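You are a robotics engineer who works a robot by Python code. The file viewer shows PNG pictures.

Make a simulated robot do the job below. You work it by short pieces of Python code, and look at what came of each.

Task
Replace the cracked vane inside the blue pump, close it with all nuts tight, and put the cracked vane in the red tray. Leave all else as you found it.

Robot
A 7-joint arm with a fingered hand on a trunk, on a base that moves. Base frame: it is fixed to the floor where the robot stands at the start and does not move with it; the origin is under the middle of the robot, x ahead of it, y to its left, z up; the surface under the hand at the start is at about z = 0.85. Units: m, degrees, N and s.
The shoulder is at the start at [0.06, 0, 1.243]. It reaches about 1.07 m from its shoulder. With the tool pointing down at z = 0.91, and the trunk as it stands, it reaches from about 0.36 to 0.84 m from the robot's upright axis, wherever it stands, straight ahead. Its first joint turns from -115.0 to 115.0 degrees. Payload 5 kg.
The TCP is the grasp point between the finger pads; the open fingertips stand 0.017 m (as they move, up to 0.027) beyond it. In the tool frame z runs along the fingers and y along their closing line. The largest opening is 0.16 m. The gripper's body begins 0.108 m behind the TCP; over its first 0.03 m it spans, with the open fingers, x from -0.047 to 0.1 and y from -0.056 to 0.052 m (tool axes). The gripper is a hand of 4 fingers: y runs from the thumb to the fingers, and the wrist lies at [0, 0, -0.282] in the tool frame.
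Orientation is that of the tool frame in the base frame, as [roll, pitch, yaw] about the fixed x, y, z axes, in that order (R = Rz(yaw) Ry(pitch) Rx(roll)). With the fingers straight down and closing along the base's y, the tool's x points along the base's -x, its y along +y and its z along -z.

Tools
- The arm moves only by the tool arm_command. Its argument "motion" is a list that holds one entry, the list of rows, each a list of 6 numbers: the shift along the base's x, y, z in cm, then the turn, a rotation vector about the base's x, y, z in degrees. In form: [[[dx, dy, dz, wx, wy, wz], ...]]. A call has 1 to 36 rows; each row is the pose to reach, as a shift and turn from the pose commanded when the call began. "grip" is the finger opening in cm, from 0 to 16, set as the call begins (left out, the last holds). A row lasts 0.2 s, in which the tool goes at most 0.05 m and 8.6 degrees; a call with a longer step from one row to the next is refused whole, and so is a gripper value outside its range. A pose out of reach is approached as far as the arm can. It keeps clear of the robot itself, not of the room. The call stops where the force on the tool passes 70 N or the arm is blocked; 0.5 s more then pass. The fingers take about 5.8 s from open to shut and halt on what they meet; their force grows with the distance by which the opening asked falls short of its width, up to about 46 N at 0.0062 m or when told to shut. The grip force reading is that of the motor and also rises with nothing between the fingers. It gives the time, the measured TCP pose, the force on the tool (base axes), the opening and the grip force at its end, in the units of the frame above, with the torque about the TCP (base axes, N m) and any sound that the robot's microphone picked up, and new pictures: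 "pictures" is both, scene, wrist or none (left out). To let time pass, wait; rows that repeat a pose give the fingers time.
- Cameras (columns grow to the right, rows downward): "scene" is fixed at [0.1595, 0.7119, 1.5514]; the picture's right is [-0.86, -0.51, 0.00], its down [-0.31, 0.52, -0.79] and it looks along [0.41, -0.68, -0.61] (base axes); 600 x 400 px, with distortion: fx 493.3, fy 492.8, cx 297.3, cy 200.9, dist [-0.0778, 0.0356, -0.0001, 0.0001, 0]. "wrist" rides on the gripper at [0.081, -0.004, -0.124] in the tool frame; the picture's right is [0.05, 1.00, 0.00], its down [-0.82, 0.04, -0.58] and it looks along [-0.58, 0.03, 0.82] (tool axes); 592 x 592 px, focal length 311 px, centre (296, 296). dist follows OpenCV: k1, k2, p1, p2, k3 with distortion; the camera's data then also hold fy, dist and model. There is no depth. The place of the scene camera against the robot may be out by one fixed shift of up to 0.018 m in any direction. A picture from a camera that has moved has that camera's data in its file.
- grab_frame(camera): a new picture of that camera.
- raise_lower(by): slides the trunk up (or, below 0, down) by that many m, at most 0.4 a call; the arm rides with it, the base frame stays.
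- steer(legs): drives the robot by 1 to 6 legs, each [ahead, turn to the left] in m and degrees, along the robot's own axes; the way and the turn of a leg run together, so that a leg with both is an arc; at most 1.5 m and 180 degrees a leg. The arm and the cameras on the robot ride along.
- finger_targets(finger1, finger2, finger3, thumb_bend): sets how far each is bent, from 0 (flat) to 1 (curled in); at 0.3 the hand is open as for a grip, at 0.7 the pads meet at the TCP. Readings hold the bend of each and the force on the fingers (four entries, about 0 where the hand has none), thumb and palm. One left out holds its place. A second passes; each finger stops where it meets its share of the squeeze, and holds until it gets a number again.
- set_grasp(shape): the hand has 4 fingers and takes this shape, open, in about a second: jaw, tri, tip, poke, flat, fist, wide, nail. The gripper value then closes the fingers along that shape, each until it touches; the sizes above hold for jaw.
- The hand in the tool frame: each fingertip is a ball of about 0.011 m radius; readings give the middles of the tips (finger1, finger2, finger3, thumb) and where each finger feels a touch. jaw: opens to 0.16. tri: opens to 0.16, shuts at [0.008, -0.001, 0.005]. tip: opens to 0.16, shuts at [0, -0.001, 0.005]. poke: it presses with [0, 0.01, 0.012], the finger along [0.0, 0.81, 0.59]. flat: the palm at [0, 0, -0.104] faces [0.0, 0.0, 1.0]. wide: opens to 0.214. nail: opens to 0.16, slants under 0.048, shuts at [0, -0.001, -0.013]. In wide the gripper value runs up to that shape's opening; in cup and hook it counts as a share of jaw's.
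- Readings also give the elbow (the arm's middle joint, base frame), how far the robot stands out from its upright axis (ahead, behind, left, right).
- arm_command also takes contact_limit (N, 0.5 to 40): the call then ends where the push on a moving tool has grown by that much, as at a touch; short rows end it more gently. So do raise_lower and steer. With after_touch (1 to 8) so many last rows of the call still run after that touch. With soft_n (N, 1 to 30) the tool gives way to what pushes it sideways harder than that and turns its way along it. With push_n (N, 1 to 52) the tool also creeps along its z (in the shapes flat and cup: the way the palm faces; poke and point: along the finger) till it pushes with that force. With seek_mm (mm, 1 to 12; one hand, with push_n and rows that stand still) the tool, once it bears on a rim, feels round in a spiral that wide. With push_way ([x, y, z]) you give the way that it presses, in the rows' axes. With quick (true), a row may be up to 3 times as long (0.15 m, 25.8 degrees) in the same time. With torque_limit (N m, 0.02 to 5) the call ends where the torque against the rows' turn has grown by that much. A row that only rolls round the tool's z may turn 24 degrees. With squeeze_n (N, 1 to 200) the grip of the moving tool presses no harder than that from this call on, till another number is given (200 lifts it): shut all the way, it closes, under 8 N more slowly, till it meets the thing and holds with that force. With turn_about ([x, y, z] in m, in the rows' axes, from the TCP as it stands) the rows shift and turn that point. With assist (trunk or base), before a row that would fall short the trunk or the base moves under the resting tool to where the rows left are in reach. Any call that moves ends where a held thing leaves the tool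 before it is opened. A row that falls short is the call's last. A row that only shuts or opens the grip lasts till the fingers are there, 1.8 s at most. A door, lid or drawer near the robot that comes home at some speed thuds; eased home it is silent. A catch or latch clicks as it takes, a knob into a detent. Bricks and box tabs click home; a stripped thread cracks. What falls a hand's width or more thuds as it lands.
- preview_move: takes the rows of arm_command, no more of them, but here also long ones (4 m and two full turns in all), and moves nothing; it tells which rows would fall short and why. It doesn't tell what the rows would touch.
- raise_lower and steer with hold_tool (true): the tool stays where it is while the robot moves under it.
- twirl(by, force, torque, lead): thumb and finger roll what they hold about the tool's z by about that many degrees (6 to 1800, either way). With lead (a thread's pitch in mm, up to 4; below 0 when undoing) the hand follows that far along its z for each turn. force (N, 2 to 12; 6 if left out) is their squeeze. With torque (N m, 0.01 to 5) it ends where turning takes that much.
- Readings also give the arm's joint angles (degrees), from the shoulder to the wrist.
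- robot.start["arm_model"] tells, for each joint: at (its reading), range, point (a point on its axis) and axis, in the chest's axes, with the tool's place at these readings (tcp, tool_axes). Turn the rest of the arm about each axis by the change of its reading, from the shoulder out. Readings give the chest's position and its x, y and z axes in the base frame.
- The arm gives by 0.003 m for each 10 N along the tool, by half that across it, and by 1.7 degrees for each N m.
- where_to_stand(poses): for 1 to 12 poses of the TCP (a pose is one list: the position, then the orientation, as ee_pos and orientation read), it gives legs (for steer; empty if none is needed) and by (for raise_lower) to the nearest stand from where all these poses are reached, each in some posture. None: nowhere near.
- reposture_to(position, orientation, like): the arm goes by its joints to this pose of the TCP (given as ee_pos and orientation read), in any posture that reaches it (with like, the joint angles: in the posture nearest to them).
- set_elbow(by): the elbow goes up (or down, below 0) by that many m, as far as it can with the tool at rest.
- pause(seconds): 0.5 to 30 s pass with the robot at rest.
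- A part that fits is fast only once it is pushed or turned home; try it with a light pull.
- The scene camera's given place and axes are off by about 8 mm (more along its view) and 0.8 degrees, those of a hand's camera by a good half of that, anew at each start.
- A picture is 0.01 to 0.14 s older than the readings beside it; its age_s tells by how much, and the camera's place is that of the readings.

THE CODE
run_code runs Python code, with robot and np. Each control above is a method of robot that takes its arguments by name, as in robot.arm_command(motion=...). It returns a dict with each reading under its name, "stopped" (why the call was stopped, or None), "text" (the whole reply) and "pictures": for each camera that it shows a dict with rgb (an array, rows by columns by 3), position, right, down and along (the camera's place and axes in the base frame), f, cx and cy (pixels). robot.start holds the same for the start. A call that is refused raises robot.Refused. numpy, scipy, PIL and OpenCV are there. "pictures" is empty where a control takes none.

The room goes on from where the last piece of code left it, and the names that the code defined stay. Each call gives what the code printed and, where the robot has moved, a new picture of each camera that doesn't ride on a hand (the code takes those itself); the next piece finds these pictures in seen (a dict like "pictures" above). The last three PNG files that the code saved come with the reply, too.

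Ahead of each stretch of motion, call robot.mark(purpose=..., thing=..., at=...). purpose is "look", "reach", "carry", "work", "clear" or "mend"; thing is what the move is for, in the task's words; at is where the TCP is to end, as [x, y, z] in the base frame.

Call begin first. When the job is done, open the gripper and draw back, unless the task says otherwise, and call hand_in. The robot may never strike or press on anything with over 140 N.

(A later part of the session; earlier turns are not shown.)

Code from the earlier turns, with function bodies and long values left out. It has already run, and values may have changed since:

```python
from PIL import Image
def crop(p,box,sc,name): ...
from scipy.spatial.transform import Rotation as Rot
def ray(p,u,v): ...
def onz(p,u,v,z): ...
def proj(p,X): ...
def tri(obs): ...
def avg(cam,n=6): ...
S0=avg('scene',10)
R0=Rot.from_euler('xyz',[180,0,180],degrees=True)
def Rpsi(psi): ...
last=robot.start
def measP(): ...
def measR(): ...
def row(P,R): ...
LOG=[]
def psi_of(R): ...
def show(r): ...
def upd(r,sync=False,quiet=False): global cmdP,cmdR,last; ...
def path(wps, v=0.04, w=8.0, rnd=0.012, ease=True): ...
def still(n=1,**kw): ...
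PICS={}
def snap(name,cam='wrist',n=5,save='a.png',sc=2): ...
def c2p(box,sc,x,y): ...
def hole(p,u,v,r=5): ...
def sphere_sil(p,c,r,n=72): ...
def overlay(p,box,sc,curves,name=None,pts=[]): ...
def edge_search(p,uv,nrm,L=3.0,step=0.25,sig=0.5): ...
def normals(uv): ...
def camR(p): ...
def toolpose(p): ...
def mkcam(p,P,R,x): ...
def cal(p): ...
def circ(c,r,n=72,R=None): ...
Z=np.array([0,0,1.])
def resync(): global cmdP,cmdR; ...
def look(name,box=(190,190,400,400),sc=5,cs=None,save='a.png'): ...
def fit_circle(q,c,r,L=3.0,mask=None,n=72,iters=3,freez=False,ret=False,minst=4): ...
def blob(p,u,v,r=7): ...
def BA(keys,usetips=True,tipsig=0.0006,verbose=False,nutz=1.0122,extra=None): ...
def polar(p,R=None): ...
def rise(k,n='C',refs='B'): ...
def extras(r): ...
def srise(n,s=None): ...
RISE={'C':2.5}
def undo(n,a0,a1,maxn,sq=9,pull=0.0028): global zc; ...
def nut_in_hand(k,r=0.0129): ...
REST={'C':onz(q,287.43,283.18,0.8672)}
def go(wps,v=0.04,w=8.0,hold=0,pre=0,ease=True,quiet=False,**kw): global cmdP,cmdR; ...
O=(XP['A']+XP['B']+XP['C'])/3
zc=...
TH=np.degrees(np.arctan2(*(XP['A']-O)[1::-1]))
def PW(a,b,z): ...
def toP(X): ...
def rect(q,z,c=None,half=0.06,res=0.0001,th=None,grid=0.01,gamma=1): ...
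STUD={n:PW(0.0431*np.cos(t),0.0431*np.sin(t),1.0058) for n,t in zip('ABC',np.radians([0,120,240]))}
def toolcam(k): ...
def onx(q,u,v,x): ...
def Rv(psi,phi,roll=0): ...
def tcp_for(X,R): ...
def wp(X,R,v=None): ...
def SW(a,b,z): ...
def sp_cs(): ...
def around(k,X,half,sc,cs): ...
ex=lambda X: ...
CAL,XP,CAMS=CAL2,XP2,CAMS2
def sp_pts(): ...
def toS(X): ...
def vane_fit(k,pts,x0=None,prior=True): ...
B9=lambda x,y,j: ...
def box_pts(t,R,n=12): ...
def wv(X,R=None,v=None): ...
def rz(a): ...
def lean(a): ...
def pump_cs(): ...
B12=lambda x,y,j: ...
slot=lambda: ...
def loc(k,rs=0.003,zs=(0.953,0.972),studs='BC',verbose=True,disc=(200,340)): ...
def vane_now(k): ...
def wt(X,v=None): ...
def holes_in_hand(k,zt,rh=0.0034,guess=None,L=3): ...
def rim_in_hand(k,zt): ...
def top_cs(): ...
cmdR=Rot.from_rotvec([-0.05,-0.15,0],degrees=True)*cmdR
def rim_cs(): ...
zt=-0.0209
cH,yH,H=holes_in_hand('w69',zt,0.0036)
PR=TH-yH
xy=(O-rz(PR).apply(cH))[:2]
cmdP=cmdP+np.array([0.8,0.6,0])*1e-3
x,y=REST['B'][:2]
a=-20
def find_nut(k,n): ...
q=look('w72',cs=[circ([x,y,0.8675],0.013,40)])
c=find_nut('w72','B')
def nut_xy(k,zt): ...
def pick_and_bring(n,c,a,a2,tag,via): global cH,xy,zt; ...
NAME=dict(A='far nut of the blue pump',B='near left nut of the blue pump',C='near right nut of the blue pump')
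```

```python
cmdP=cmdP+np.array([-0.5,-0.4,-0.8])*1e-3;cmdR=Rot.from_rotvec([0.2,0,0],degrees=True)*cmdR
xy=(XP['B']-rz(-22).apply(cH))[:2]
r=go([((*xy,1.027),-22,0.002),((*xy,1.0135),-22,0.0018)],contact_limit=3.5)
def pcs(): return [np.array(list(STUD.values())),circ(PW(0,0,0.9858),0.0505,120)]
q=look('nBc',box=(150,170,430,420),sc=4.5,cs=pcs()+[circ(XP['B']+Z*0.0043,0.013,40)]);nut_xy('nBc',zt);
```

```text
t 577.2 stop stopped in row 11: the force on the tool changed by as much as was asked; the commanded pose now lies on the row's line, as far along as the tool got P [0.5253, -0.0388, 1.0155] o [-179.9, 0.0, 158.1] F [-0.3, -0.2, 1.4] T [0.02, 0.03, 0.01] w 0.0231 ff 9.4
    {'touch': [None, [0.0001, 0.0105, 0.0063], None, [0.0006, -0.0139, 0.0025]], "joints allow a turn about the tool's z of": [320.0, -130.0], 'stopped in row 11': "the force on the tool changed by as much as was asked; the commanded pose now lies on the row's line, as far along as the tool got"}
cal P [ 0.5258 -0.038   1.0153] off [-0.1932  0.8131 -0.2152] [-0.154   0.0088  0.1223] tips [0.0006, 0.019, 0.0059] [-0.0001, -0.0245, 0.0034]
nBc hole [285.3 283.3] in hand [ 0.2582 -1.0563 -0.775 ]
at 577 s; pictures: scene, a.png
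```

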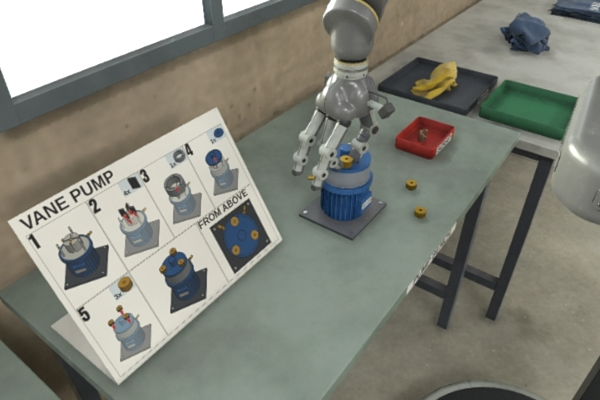

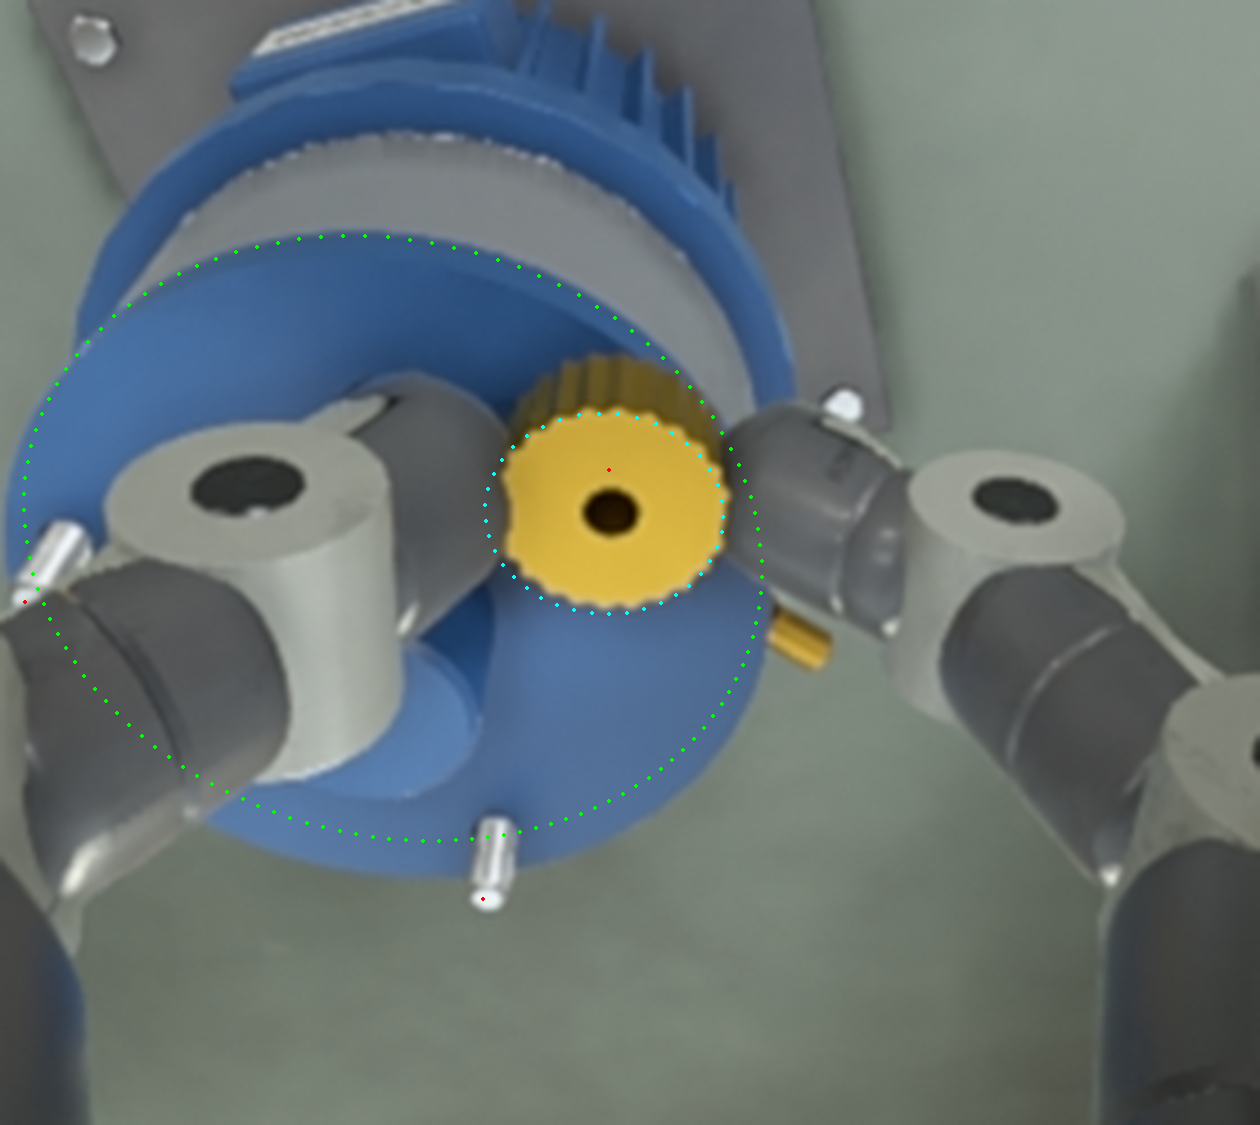

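```python
def first_stroke(n,a1):
    global zc
    z=cmdP[2];xy1=(XP[n]-rz(a1).apply(cH))[:2]
    robot.mark(purpose='work',thing=NAME[n],at=[*XP[n][:2],1.013])
    go([((*xy1,z-0.0008),a1)],w=16);TIN[n]=85;zc=1.0168
def doup(n,a0,a1,maxn,sq=10,tl=0.15,push=0.0008):
    global zc
    xy=XP[n][:2]
    for i in range(maxn):
        r=go([((*xy,zc),a0)],w=22,pre=1,grip=3.5,quiet=True)
        if r['stopped'] or np.linalg.norm(r['wrist_force'])>4: show(r);return 'odd'
        r=go([((*xy,zc-push),a1)],w=20,pre=1,grip=0,squeeze_n=sq,torque_limit=tl,quiet=True)
        p=snap('_',n=1,save=None);h=hole(p,288,283,9)
        print(i,r['t'],round(zc,4),r['ee_pos'],round(psi_of(measR()),1),r['wrist_force'],r['wrist_torque'][2],r['gripper_width'],r['finger_force'],np.round(h,1),extras(r))
        zc=max(zc-0.0010*abs(a1-a0)/360,1.0136);TIN[n]+=a0-psi_of(measR())
        if r['stopped'] or r['gripper_width']<0.015: show(r);return 'stop'
TIN={};RISE['B']=4.3;print('rise',srise('B'))
first_stroke('B',-107)
doup('B',-22,-107,5)
look('nBd',box=(150,170,430,420),sc=4.5,cs=pcs()+[circ(XP['B']+Z*0.0043,0.013,40)]);print('rise',srise('B'),TIN);crop(snap('s','scene',save=None),(310,120,390,190),10,'c.png')
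```

```text
rise 4.807405804819612
t 578.8 stop None P [0.5255, -0.0405, 1.0151] o [-180.0, -0.2, 72.9] F [0.5, -1.1, 1.1] T [-0.01, -0.03, 0.03] w 0.0231 ff 9.3
    {'touch': [None, [0.0003, 0.0111, 0.0062], None, [-0.0001, -0.0138, 0.003]], "joints allow a turn about the tool's z of": [240.0, -220.0]}
0 584.1 1.0168 [0.5249, -0.0388, 1.0164] -107.2 [-0.6, 0.0, 0.8] 0.02 0.0215 10.0 [287.1 282. ] {}
1 589.5 1.0166 [0.5245, -0.0398, 1.0162] -107.4 [-0.9, -2.7, 1.1] 0.01 0.0218 11.1 [287. 281.] {}
2 594.7 1.0163 [0.5262, -0.0396, 1.0172] -107.2 [0.5, 1.0, 1.8] 0.01 0.0209 9.4 [286.7 282.5] {}
3 599.8 1.0161 [0.5259, -0.0396, 1.0166] -107.0 [1.7, -1.7, 2.3] 0.0 0.0207 10.5 [287.1 282.2] {}
4 605.0 1.0159 [0.5252, -0.0423, 1.0179] -107.3 [-2.3, -0.8, 2.7] 0.04 0.0206 9.7 [287.5 280.2] {}
cal P [ 0.526  -0.0409  1.0176] off [ 0.3719 -1.1574  2.5505] [-0.0036  0.3012 -0.2746] tips [-0.0004, 0.0199, 0.0062] [0.0001, -0.0231, 0.0041]
rise 3.6411521651763405 {'B': np.float64(511.10036651930625)}
at 605 s; pictures: scene, a.png, c.png
```

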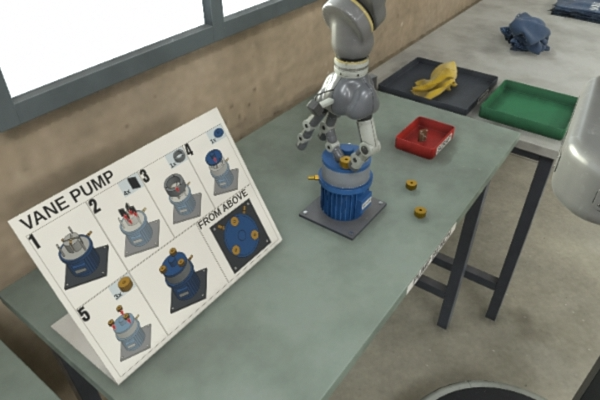

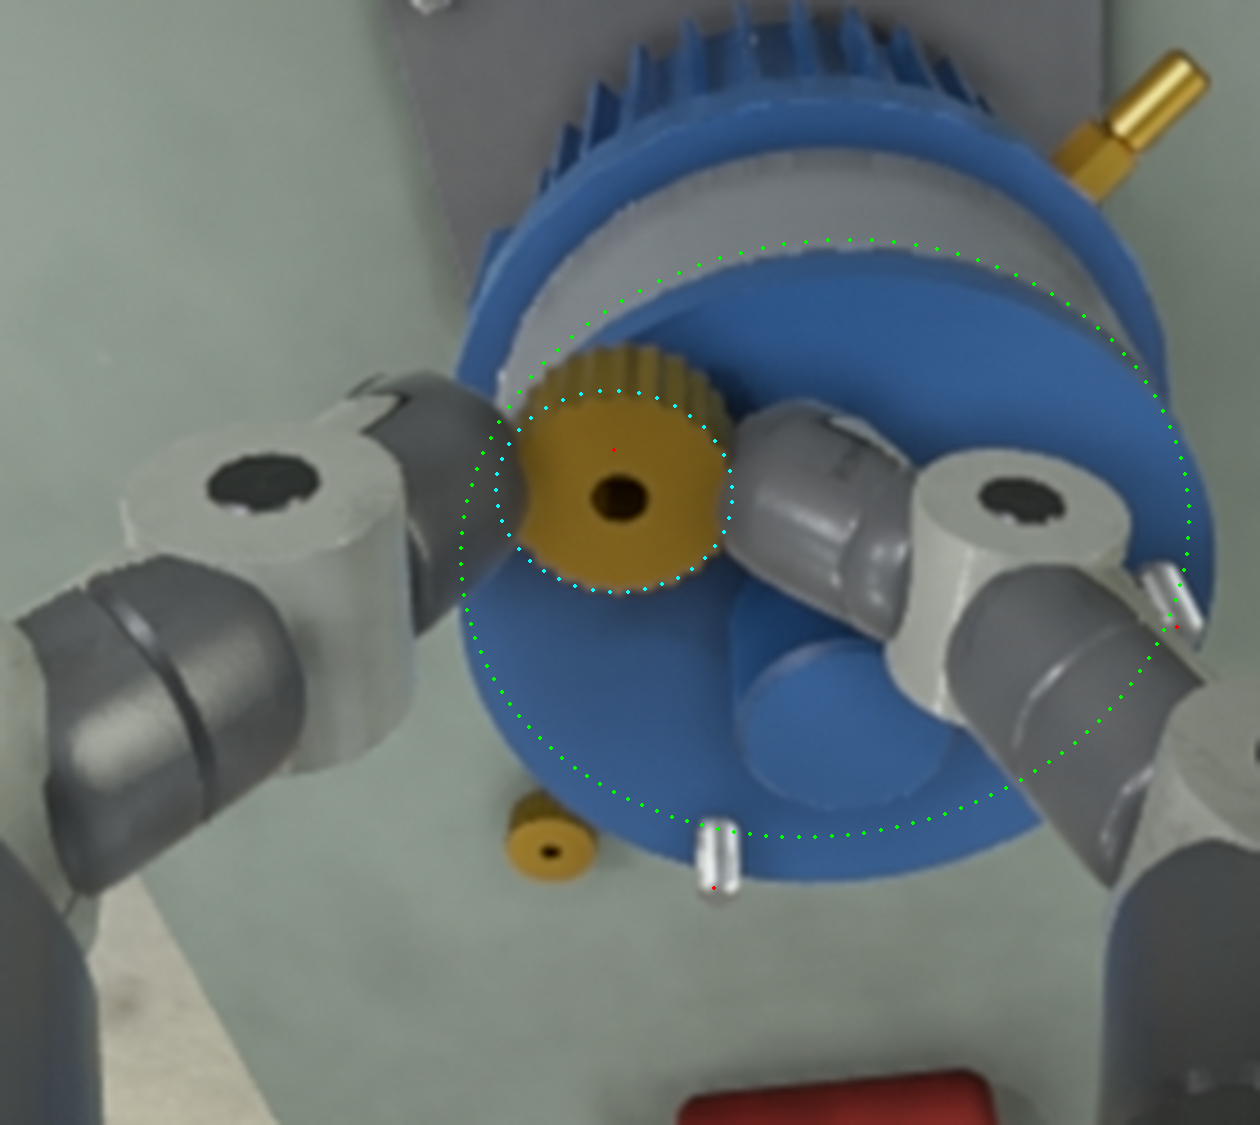

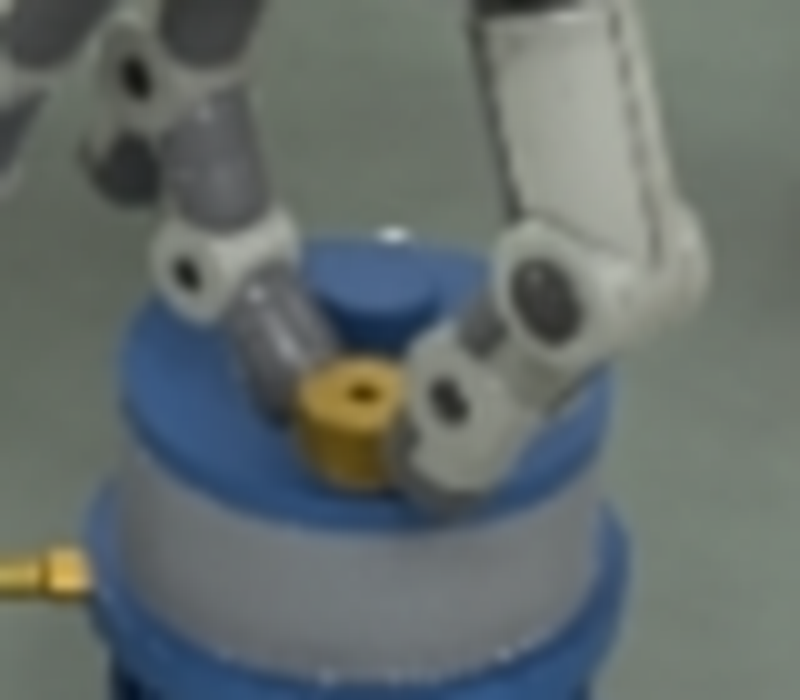

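```python
cmdP=cmdP+np.array([0.2,-0.2,1.0])*1e-3;zc-=0.0005
res=doup('B',-22,-107,14)
look('nBe',box=(150,170,430,420),sc=4.5,cs=pcs()+[circ(XP['B'],0.013,40)]);RISE['B']=0.5;print(res,'rise',srise('B'),TIN)
```

```text
0 610.6 1.0151 [0.5245, -0.0406, 1.0141] -107.0 [-1.1, 1.5, 1.3] 0.04 0.0225 9.7 [287.5 284.5] {}
1 615.9 1.0149 [0.5252, -0.0393, 1.0151] -107.2 [-0.8, -0.8, 1.2] 0.01 0.023 9.6 [287.8 282.5] {}
2 621.3 1.0146 [0.5249, -0.0398, 1.0136] -107.2 [-1.9, 0.9, 0.4] 0.01 0.0215 10.0 [287.9 283. ] {}
3 626.5 1.0144 [0.5247, -0.0397, 1.0132] -107.0 [-1.4, 0.1, -0.1] 0.02 0.0205 10.1 [287.7 283.3] {}
4 631.6 1.0142 [0.5243, -0.0398, 1.0128] -107.1 [-0.9, 0.3, 0.4] 0.0 0.0201 10.5 [288.5 283.2] {}
5 637.0 1.0139 [0.527, -0.0398, 1.0139] -107.1 [-1.2, -0.5, -0.1] -0.02 0.0212 10.0 [287.9 284.1] {}
6 642.1 1.0137 [0.5241, -0.0404, 1.0125] -107.3 [0.4, -2.9, 0.0] 0.0 0.0216 9.9 [287.9 283.7] {}
7 647.3 1.0136 [0.5254, -0.0407, 1.0125] -107.3 [-2.1, -0.9, 0.5] -0.03 0.022 10.4 [286.8 283. ] {}
8 652.3 1.0136 [0.5245, -0.0383, 1.0132] -107.1 [-0.9, -0.3, 0.9] 0.03 0.0215 9.6 [288.  284.6] {}
9 657.7 1.0136 [0.5245, -0.0397, 1.0116] -107.2 [-1.6, 0.1, 0.1] 0.01 0.0208 9.9 [287.5 284.8] {}
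t 660.4 stop None P [0.5026, -0.0315, 1.0111] o [-179.4, -2.6, 155.8] F [-39.2, 16.4, 2.0] T [0.23, 0.74, -1.44] w 0.0346 ff 0.0
    {'touch': [None, None, None, [-0.0071, -0.0329, 0.0176]], "joints allow a turn about the tool's z of": [320.0, -130.0]}
cal P [ 0.503  -0.0313  1.0116] off [-22.5976   8.4599  -2.0137] [ 0.5579  2.6298 -2.1889] tips [-0.0002, 0.027, 0.0061] [-0.0007, -0.0293, 0.0038]
odd rise 0.4519932432432611 {'B': np.float64(1362.6008221588013)}
at 660 s; pictures: scene, a.png
```

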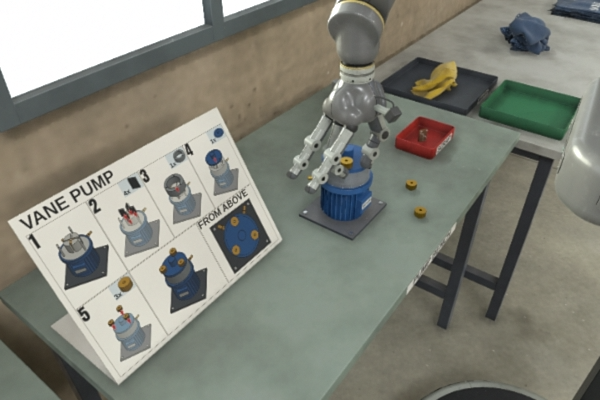

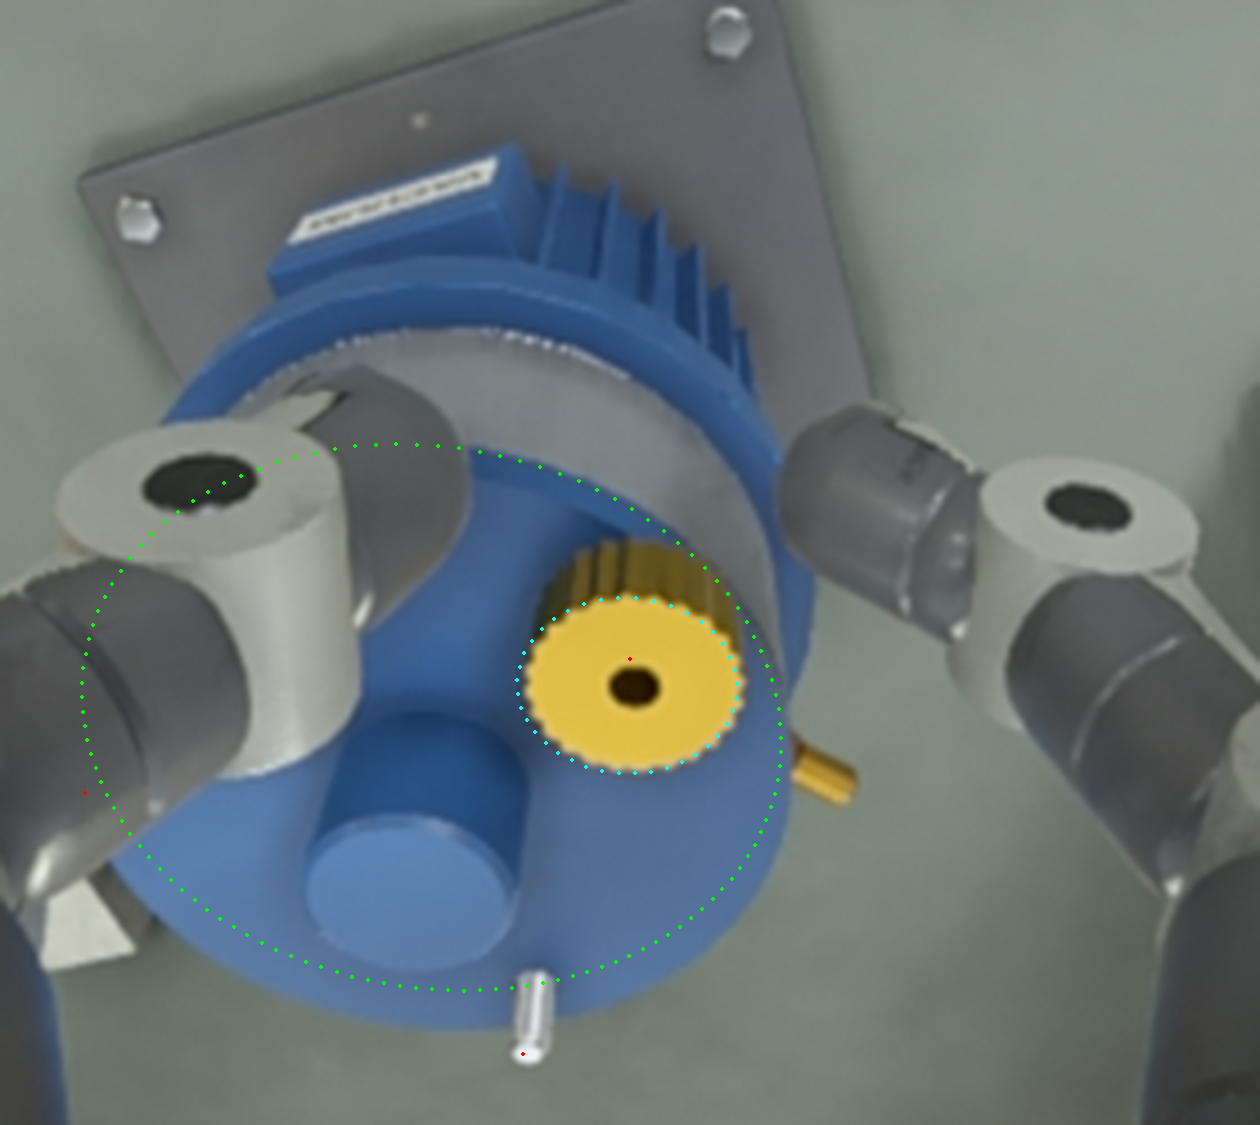

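```python
robot.mark(purpose='mend',thing=NAME['B'],at=[0.4995,-0.030,1.018])
go([((0.4995,-0.030,1.0125),-22,0.008),((0.4995,-0.030,1.019),-22,0.004)])
look('nBf',box=(150,170,430,420),sc=4.5,cs=pcs()+[circ(XP['B'],0.013,40),np.array([XP['b1'],XP['b3']])]);print(last['robot x, y, heading'],last['chest position']);s=snap('s','scene',save=None)
Image.fromarray(np.hstack([overlay(p,(295,125,395,245),7,[]) for p in(S0,s)])).save('c.png')
```

```text
t 662.2 stop None P [0.5, -0.0295, 1.0188] o [-179.9, 0.0, 158.2] F [0.4, -0.3, -0.5] T [0.03, -0.01, 0.0] w 0.0349 ff 0.1
    {"joints allow a turn about the tool's z of": [330.0, -140.0]}
cal P [ 0.5005 -0.0291  1.0187] off [ 0.9968  0.9109 -0.3474] [-0.1118  0.035   0.1482] tips [-0.0002, 0.027, 0.0061] [-0.0007, -0.0293, 0.0038]
[-0.0004, 0.0012, -0.0] [0.0005, 0.0005, 1.3717]
at 662 s; pictures: scene, a.png, c.png
```

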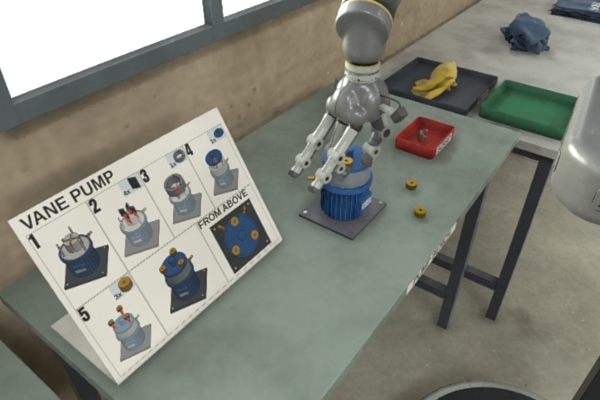

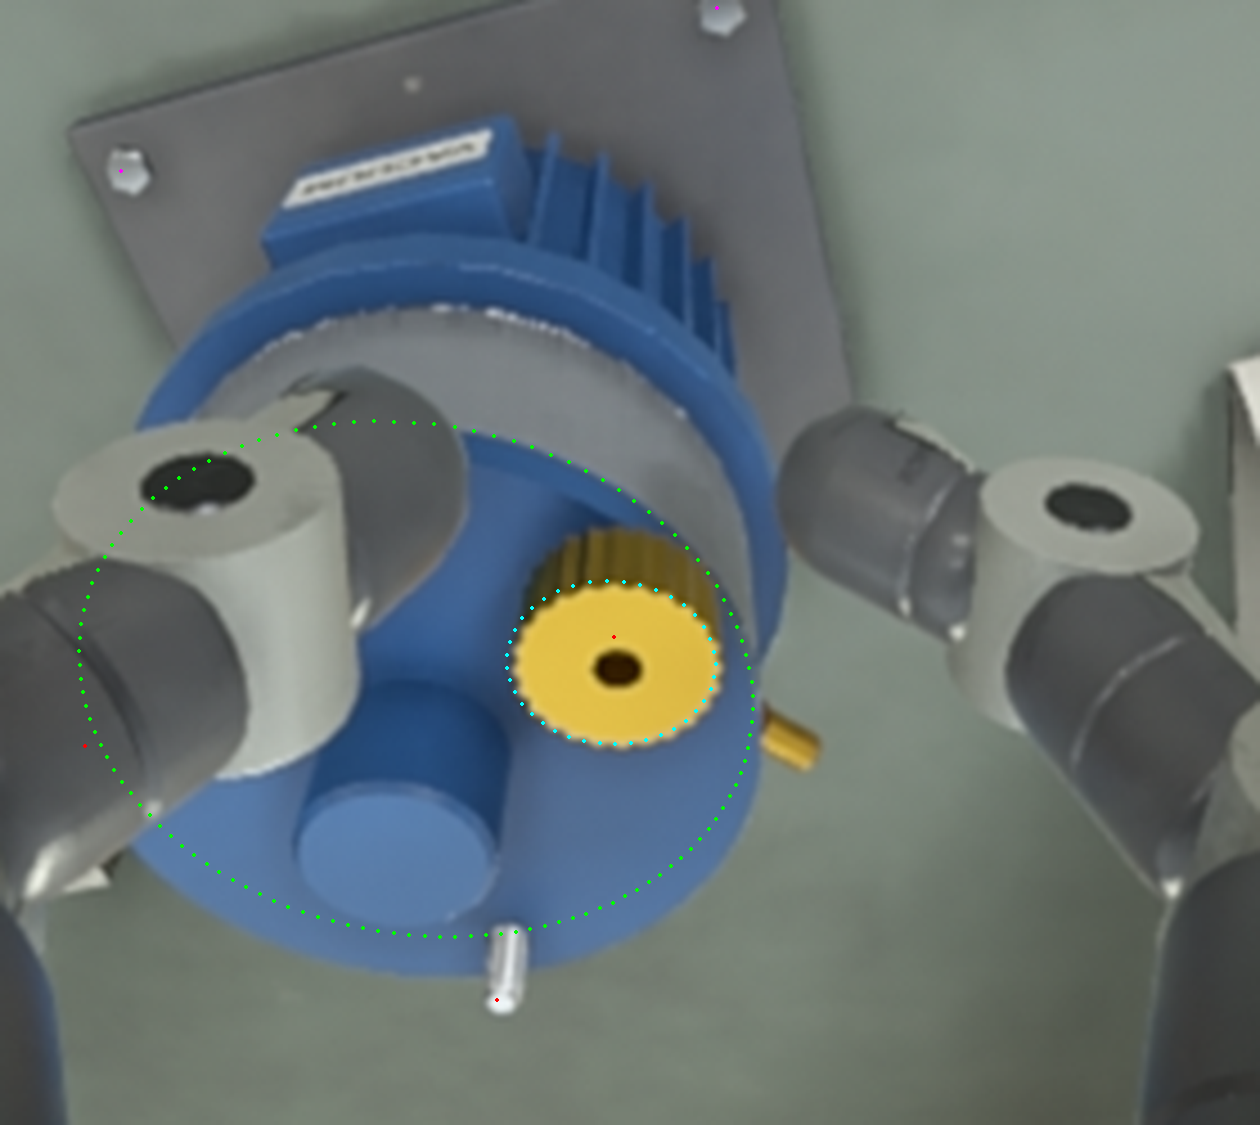

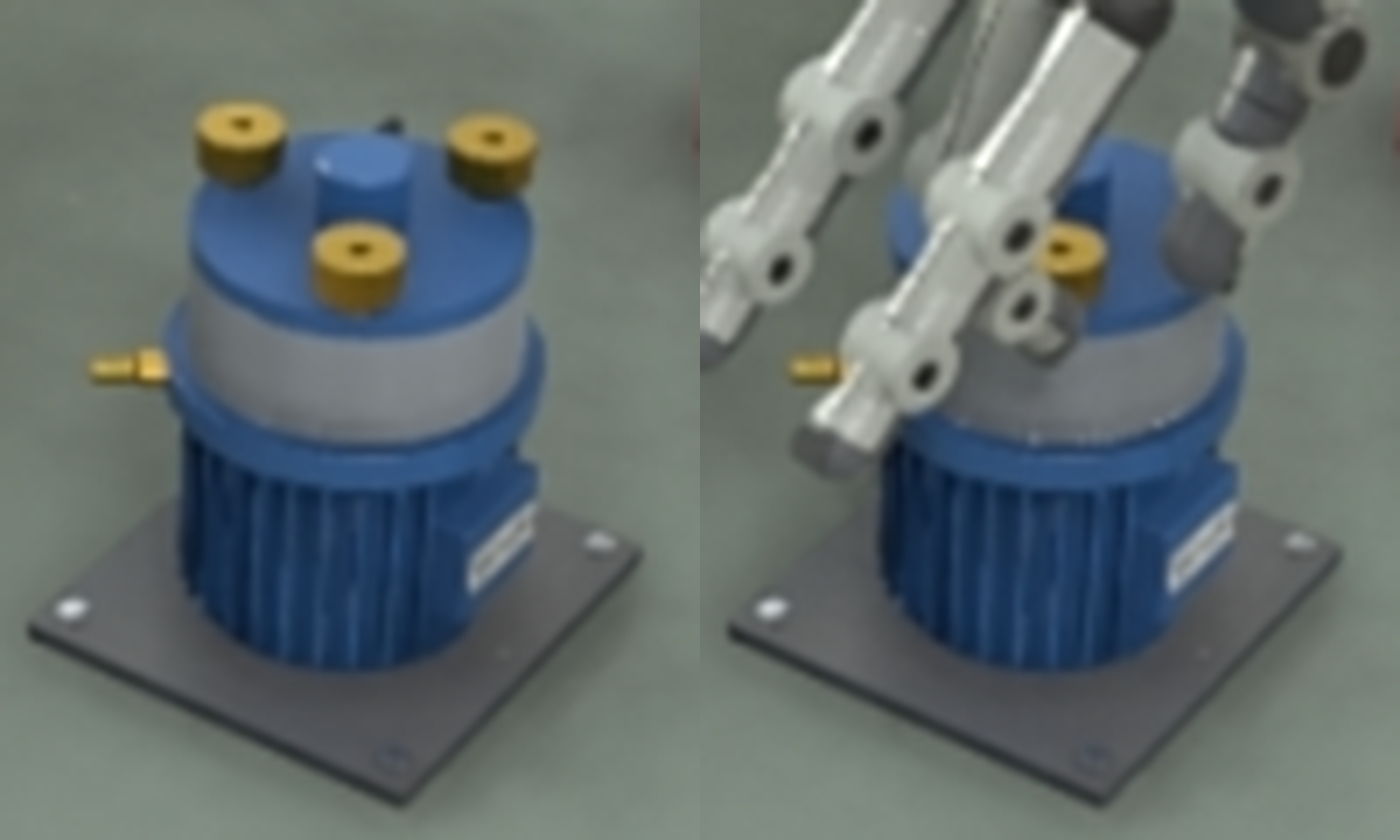

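```python
print(cmdP, psi_of(cmdR), zc, TIN, xy)
print(last['text'])
```

```text
[ 0.4995 -0.03    1.019 ] -22.0 1.0136 {'B': np.float64(1362.6008221588013)} [ 0.526  -0.0388]
t: 662.2
ee_pos: [0.5, -0.0295, 1.0188]
orientation: [-179.9, 0.0, 158.2]
wrist_force: [0.4, -0.3, -0.5]
wrist_torque: [0.03, -0.01, 0.0]
gripper_width: 0.0349
finger_force: 0.1
shape: tip
bend: [0.02, 0.62, 0.02, 0.61]
finger forces: [0.0, 0.0, 0.1, 0.0, 0.0, 0.0]
fingertips: [[0.03, 0.1223, -0.0141], [-0.0002, 0.027, 0.0061], [-0.0304, 0.1227, -0.0135], [-0.0007, -0.0293, 0.0038]]
joint angles: [17.4, 38.4, 15.3, 122.2, -32.3, 26.0, -56.0]
elbow: [0.3228, -0.0719, 1.6513]
joints allow a turn about the tool's z of: [330.0, -140.0]
trunk travel left (down, up): [-0.98, 0.01]
robot x, y, heading: [-0.0004, 0.0012, -0.0]
stands out: [0.589, 0.302, 0.345, 0.345]
chest position: [0.0005, 0.0005, 1.3717]
chest axes: [[1.0, 0.0, -0.0002], [0.0, 1.0, 0.0], [0.0002, 0.0, 1.0]]
at 662 s; pictures: none, as the robot has not moved
```

```python
q=look('r0',box=(100,100,500,500),sc=2.5,save='a.png')
p=snap('s_r0',cam='scene',save='b.png')
print(RISE, cH, zt)
```

```text
cal P [ 0.5005 -0.0291  1.0187] off [ 0.9968  0.9109 -0.3474] [-0.1118  0.035   0.1482] tips [-0.0002, 0.027, 0.0061] [-0.0007, -0.0293, 0.0038]
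{'C': np.float64(5.273890806802232), 'A': np.float64(7.32184917904896), 'B': np.float64(0.4519932432432611)} [ 0.     -0.001  -0.0008] -0.0007749712740542369
at 662 s; pictures: a.png, b.png
```

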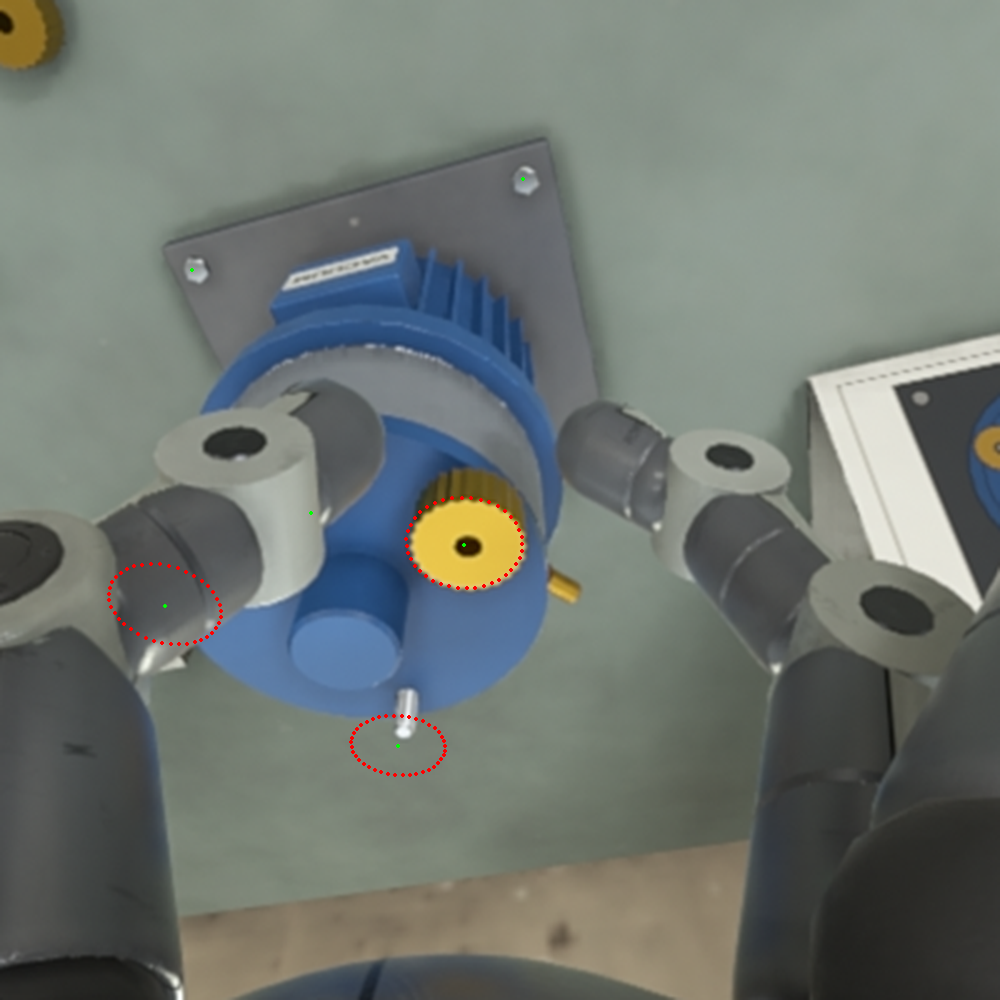

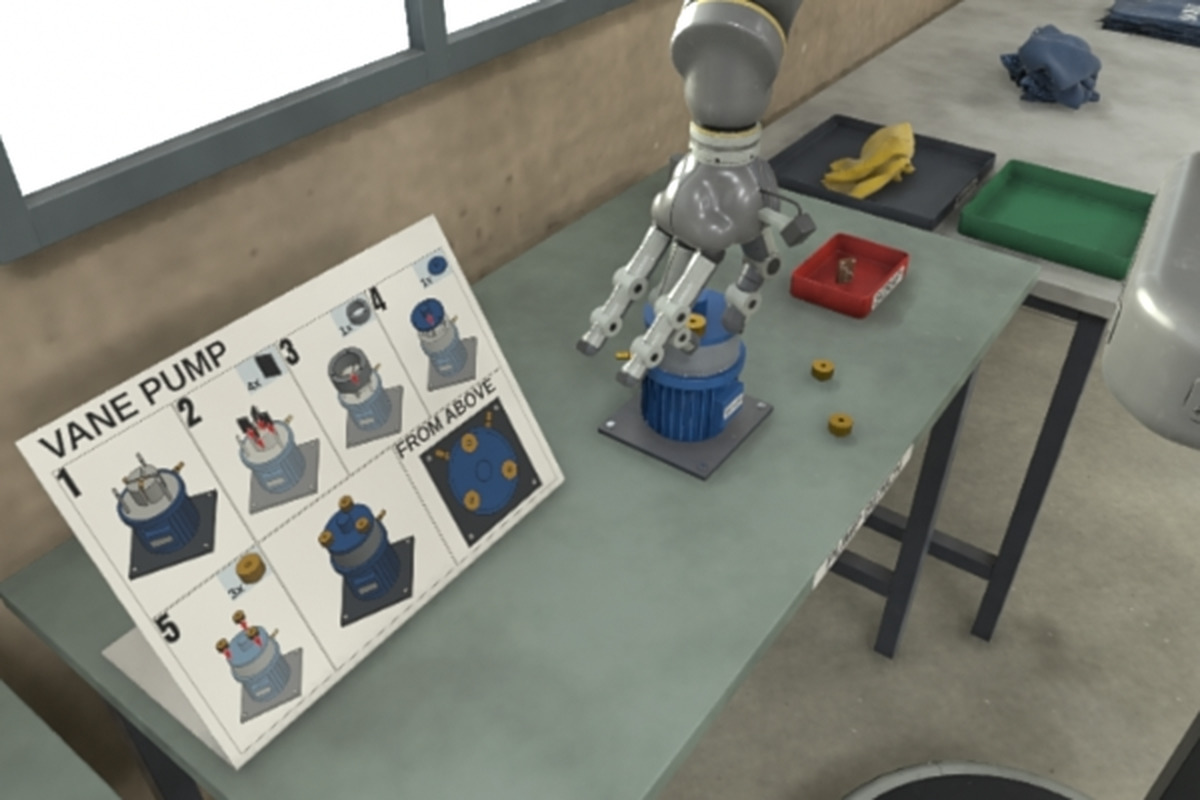

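```python
def doup(n,a0,a1,maxn,sq=10,tl=0.15,push=0.0005,floor=1.0152,skip=False):
    global zc
    xy=XP[n][:2]
    for i in range(maxn):
        if not (skip and i==0):
            r=go([((*xy,zc),a0)],w=22,pre=1,grip=3.5,quiet=True)
            if r['stopped'] or np.linalg.norm(r['wrist_force'])>4: show(r);return 'odd'
        z0=last['ee_pos'][2]
        r=go([((*xy,zc-push),a1)],w=20,pre=1,grip=0,squeeze_n=sq,torque_limit=tl,quiet=True)
        p=snap('_',n=1,save=None);h=hole(p,288,283,9)
        print(i,r['t'],round(zc,4),z0,r['ee_pos'],round(psi_of(measR()),1),r['wrist_force'],r['wrist_torque'][2],r['gripper_width'],r['finger_force'],np.round(h,1),extras(r))
        zc=max(zc-0.0010*abs(a1-a0)/360,floor);TIN[n]+=a0-psi_of(measR())
        if r['stopped'] or r['gripper_width']<0.015: show(r);return 'stop'
zc=1.0152
robot.mark(purpose='reach',thing=NAME['B'],at=[*XP['B'][:2],zc])
r=go([((*XP['B'][:2],1.017),-22,0.008),((*XP['B'][:2],zc),-22,0.003)],contact_limit=5)
q=look('r1',save='a.png')
```

```text
t 664.1 stop None P [0.527, -0.0396, 1.0159] o [-179.9, 0.0, 158.1] F [0.0, 0.0, -0.1] T [-0.02, -0.04, -0.01] w 0.0348 ff 0.1
    {"joints allow a turn about the tool's z of": [330.0, -130.0]}
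cal P [ 0.5264 -0.0393  1.0155] off [0.7712 0.412  0.3412] [-0.1165  0.0538  0.0636] tips [-0.0002, 0.027, 0.0061] [-0.0007, -0.0293, 0.0038]
at 664 s; pictures: scene, a.png
```

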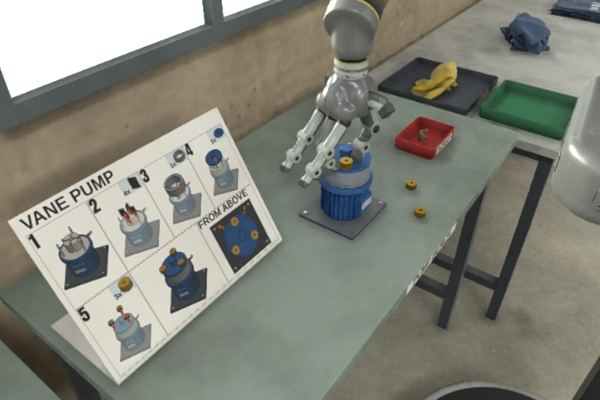

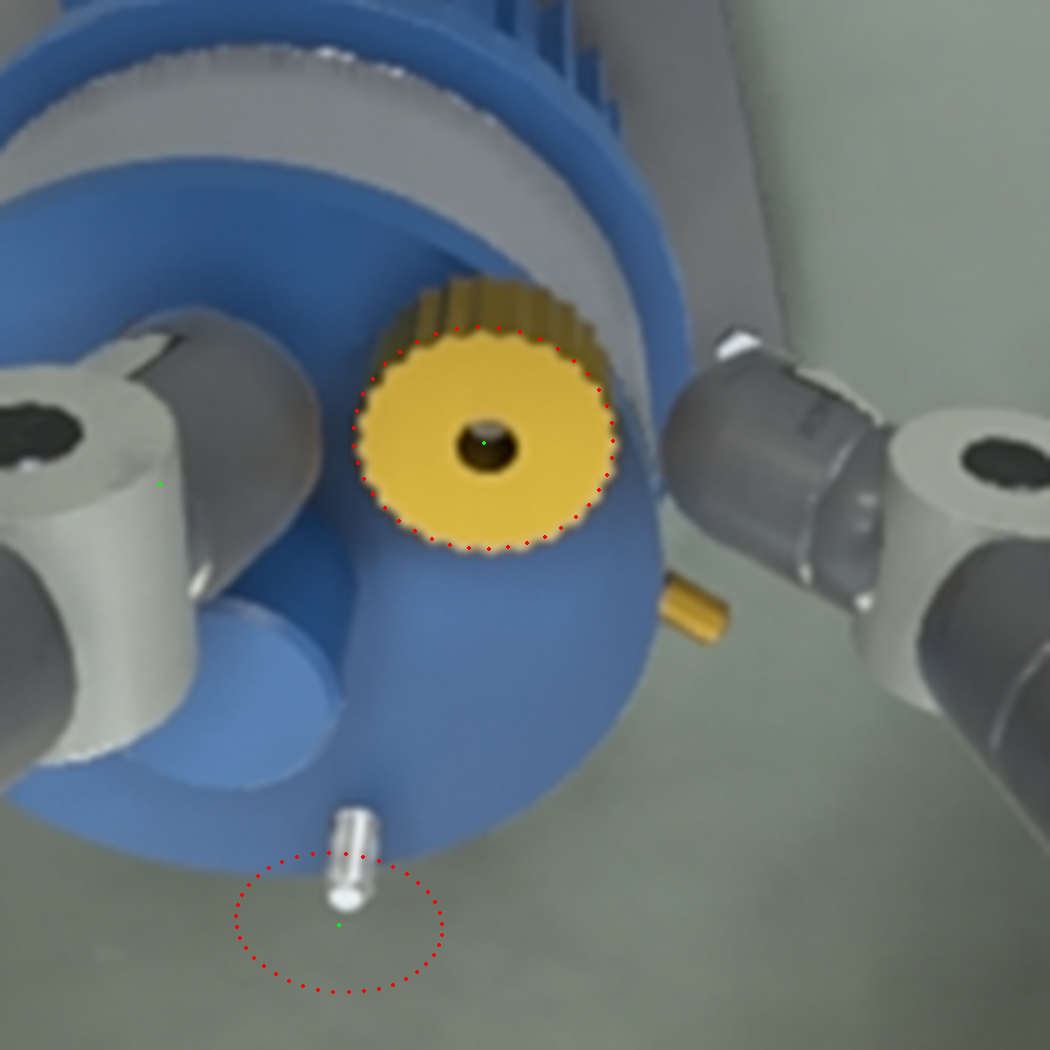

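```python
robot.mark(purpose='work',thing=NAME['B'],at=[*XP['B'][:2],zc])
print(doup('B',-22,-107,3,skip=True),TIN)
q=look('r2',save='a.png')
```

```text
0 666.7 1.0152 1.0159 [0.5256, -0.0393, 1.0145] -107.3 [-1.1, -3.8, 0.0] 0.02 0.0221 10.3 [287.9 280.8] {}
1 672.0 1.0152 1.0148 [0.5258, -0.0417, 1.0158] -107.4 [-2.0, -1.8, 0.4] 0.06 0.0216 9.8 [287.4 280.2] {}
2 677.3 1.0152 1.0163 [0.525, -0.0414, 1.0147] -107.2 [-0.7, -1.1, -0.3] 0.06 0.0231 10.6 [287.  279.1] {}
None {'B': np.float64(1618.5008224095736)}
cal P [ 0.5254 -0.0407  1.0148] off [-0.1761 -0.9923  0.0935] [-0.0677 -0.0173 -0.1905] tips [0.0003, 0.0204, 0.0059] [0.0001, -0.0234, 0.0028]
at 677 s; pictures: scene, a.png
```

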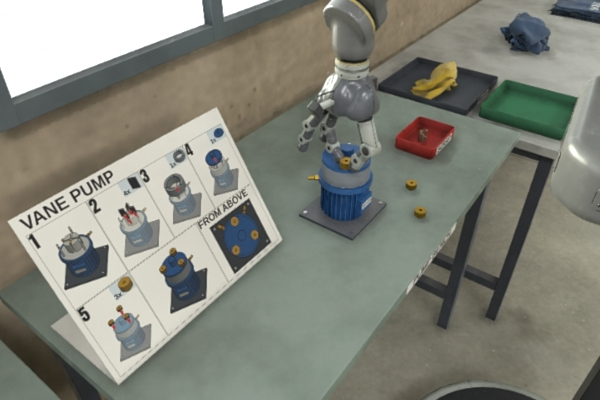

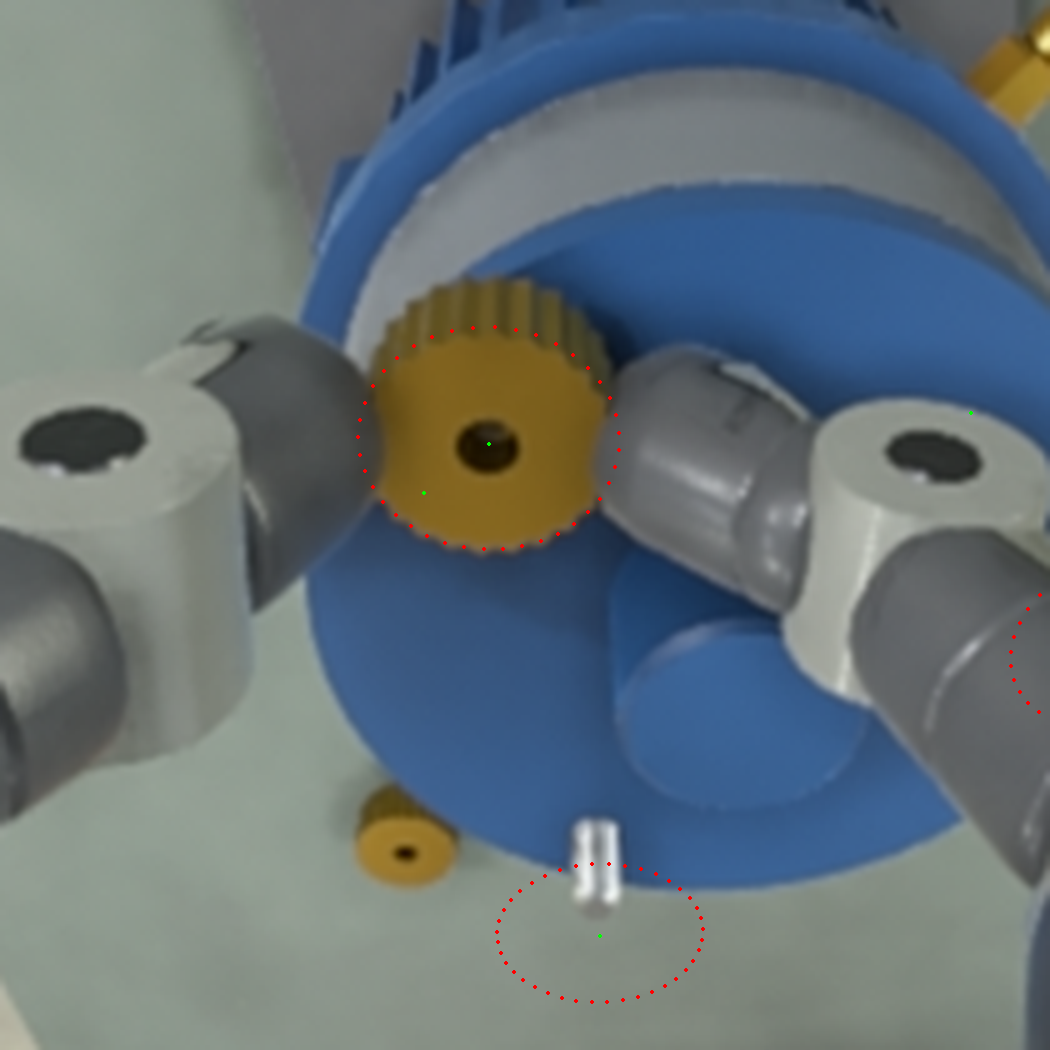

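```python
def tq(n=20):
    T=[];F=[]
    for i in range(n):
        r=robot.grab_frame(camera='scene')
        if 'wrist_torque' not in r: print(r.keys(), r['text']);return
        T.append(r['wrist_torque']);F.append(r['wrist_force'])
    T=np.array(T);F=np.array(F);print('F',F.mean(0),'T',T.mean(0),'sd',T.std(0));return T.mean(0)
tq()
RISE['B']=0.0;print(srise('B'))
print([ (l['t'],l['wrist_torque'][2],l['gripper_width']) for l in LOG[-50:]])
```

```text
dict_keys(['stopped', 'text', 'taken', 'pictures']) taken
-0.23339493339496753
[(553.1, -0.02, 0.0442), (554.3, 0.03, 0.0442), (556.0, 0.0, 0.024), (559.9, -0.01, 0.0236), (563.2, -0.01, 0.0237), (565.3, 0.0, 0.0452), (568.0, 0.0, 0.0447), (569.2, -0.01, 0.0454), (571.3, -0.01, 0.0231), (574.4, -0.01, 0.023), (577.2, 0.01, 0.0231), (578.8, 0.03, 0.0231), (581.5, -0.02, 0.0356), (584.1, 0.02, 0.0215), (586.8, 0.0, 0.035), (589.5, 0.01, 0.0218), (592.1, 0.01, 0.0347), (594.7, 0.01, 0.0209), (597.5, 0.02, 0.0344), (599.8, 0.0, 0.0207), (602.4, -0.02, 0.034), (605.0, 0.04, 0.0206), (608.1, -0.05, 0.0341), (610.6, 0.04, 0.0225), (613.2, 0.02, 0.0348), (615.9, 0.01, 0.023), (618.6, 0.03, 0.0347), (621.3, 0.01, 0.0215), (624.0, 0.03, 0.0343), (626.5, 0.02, 0.0205), (629.0, 0.03, 0.0331), (631.6, 0.0, 0.0201), (634.3, 0.0, 0.034), (637.0, -0.02, 0.0212), (639.5, 0.0, 0.034), (642.1, 0.0, 0.0216), (644.8, 0.01, 0.0344), (647.3, -0.03, 0.022), (649.9, -0.02, 0.0337), (652.3, 0.03, 0.0215), (655.0, 0.0, 0.0343), (657.7, 0.01, 0.0208), (660.4, -1.44, 0.0346), (662.2, 0.0, 0.0349), (664.1, -0.01, 0.0348), (666.7, 0.02, 0.0221), (669.4, -0.02, 0.0346), (672.0, 0.06, 0.0216), (674.7, 0.0, 0.0365), (677.3, 0.06, 0.0231)]
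at 677 s; pictures: none, as the robot has not moved
```

```python
def knurl(k,n,z=None):
    q=cal(k) if isinstance(k,str) else k
    z=z or XP[n][2]
    h=hole(q,*hole(q,*proj(q,[*XP[n][:2],z])[0],11),8);c=onz(q,*h,z)
    from scipy.ndimage import map_coordinates
    th=np.radians(np.arange(0,360,0.5));g=q['rgb'].astype(float);g=g[...,0]-g[...,2]
    out=[]
    for rr in (0.0124,0.0127,0.013):
        uv=proj(q,np.stack([c[0]+rr*np.cos(th),c[1]+rr*np.sin(th),np.full_like(th,z)],1));out.append(map_coordinates(g,[uv[:,1],uv[:,0]],order=3))
    s=np.mean(out,0);from scipy.ndimage import gaussian_filter1d as gf
    s=s-gf(s,20,mode='wrap');a=np.radians(psi_of(q['R']));w=np.clip(np.cos(th-a)-0.5,0,None)
    res={N:(np.abs((s*w*np.exp(-1j*N*th)).sum()).round(),np.degrees(np.angle((s*w*np.exp(-1j*N*th)).sum())).round()) for N in (28,30,32,34,36)}
    print(res);return res
knurl('r1','B');knurl('r2','B')
xyB=XP['B'][:2]
r=go([((*xyB,1.0148),-62)],w=22,pre=1,grip=3.5)
q=look('r3',save='a.png');knurl('r3','B')
if not r['stopped'] and np.linalg.norm(r['wrist_force'])<4:
    r=go([((*xyB,1.0142),-107)],w=6,pre=2,grip=0,squeeze_n=22,torque_limit=0.18)
    q=look('r4',save='b.png');knurl('r4','B')
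```

```text
{28: (np.float64(48.0), np.float64(158.0)), 30: (np.float64(18.0), np.float64(25.0)), 32: (np.float64(15.0), np.float64(-95.0)), 34: (np.float64(6.0), np.float64(-17.0)), 36: (np.float64(4.0), np.float64(166.0))}
{28: (np.float64(27.0), np.float64(156.0)), 30: (np.float64(18.0), np.float64(-160.0)), 32: (np.float64(15.0), np.float64(-137.0)), 34: (np.float64(4.0), np.float64(71.0)), 36: (np.float64(9.0), np.float64(128.0))}
t 679.6 stop None P [0.5255, -0.0409, 1.0148] o [179.9, 0.3, 118.0] F [0.9, 0.0, -0.5] T [0.02, 0.01, -0.02] w 0.0352 ff 0.1
    {"joints allow a turn about the tool's z of": [290.0, -170.0]}
cal P [ 0.5257 -0.0404  1.015 ] off [ 0.0751 -0.6477  0.1852] [-0.1953 -0.1816  0.0574] tips [0.0002, 0.029, 0.0059] [-0.0006, -0.0303, 0.0045]
{28: (np.float64(27.0), np.float64(-53.0)), 30: (np.float64(40.0), np.float64(-96.0)), 32: (np.float64(15.0), np.float64(-114.0)), 34: (np.float64(10.0), np.float64(19.0)), 36: (np.float64(11.0), np.float64(-123.0))}
t 682.8 stop stopped in row 9: the torque grew by the amount asked; the commanded pose is now the measured one P [0.5261, -0.0389, 1.0132] o [179.8, 0.0, 87.0] F [1.3, -0.1, 1.0] T [0.01, -0.04, 0.14] w 0.0222 ff 22.1
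    {'touch': [None, [-0.0017, 0.012, 0.0062], None, [0.0012, -0.0123, 0.0034]], "joints allow a turn about the tool's z of": [250.0, -210.0], 'stopped in row 9': 'the torque grew by the amount asked; the commanded pose is now the measured one'}
cal P [ 0.5266 -0.0389  1.0132] off [ 0.5486 -0.0445 -0.0203] [-0.0315 -0.0425  0.0126] tips [-0.0001, 0.0192, 0.0057] [0.0003, -0.0232, 0.0034]
{28: (np.float64(25.0), np.float64(-36.0)), 30: (np.float64(30.0), np.float64(-42.0)), 32: (np.float64(15.0), np.float64(76.0)), 34: (np.float64(10.0), np.float64(-103.0)), 36: (np.float64(7.0), np.float64(138.0))}
at 683 s; pictures: scene, a.png, b.png
```

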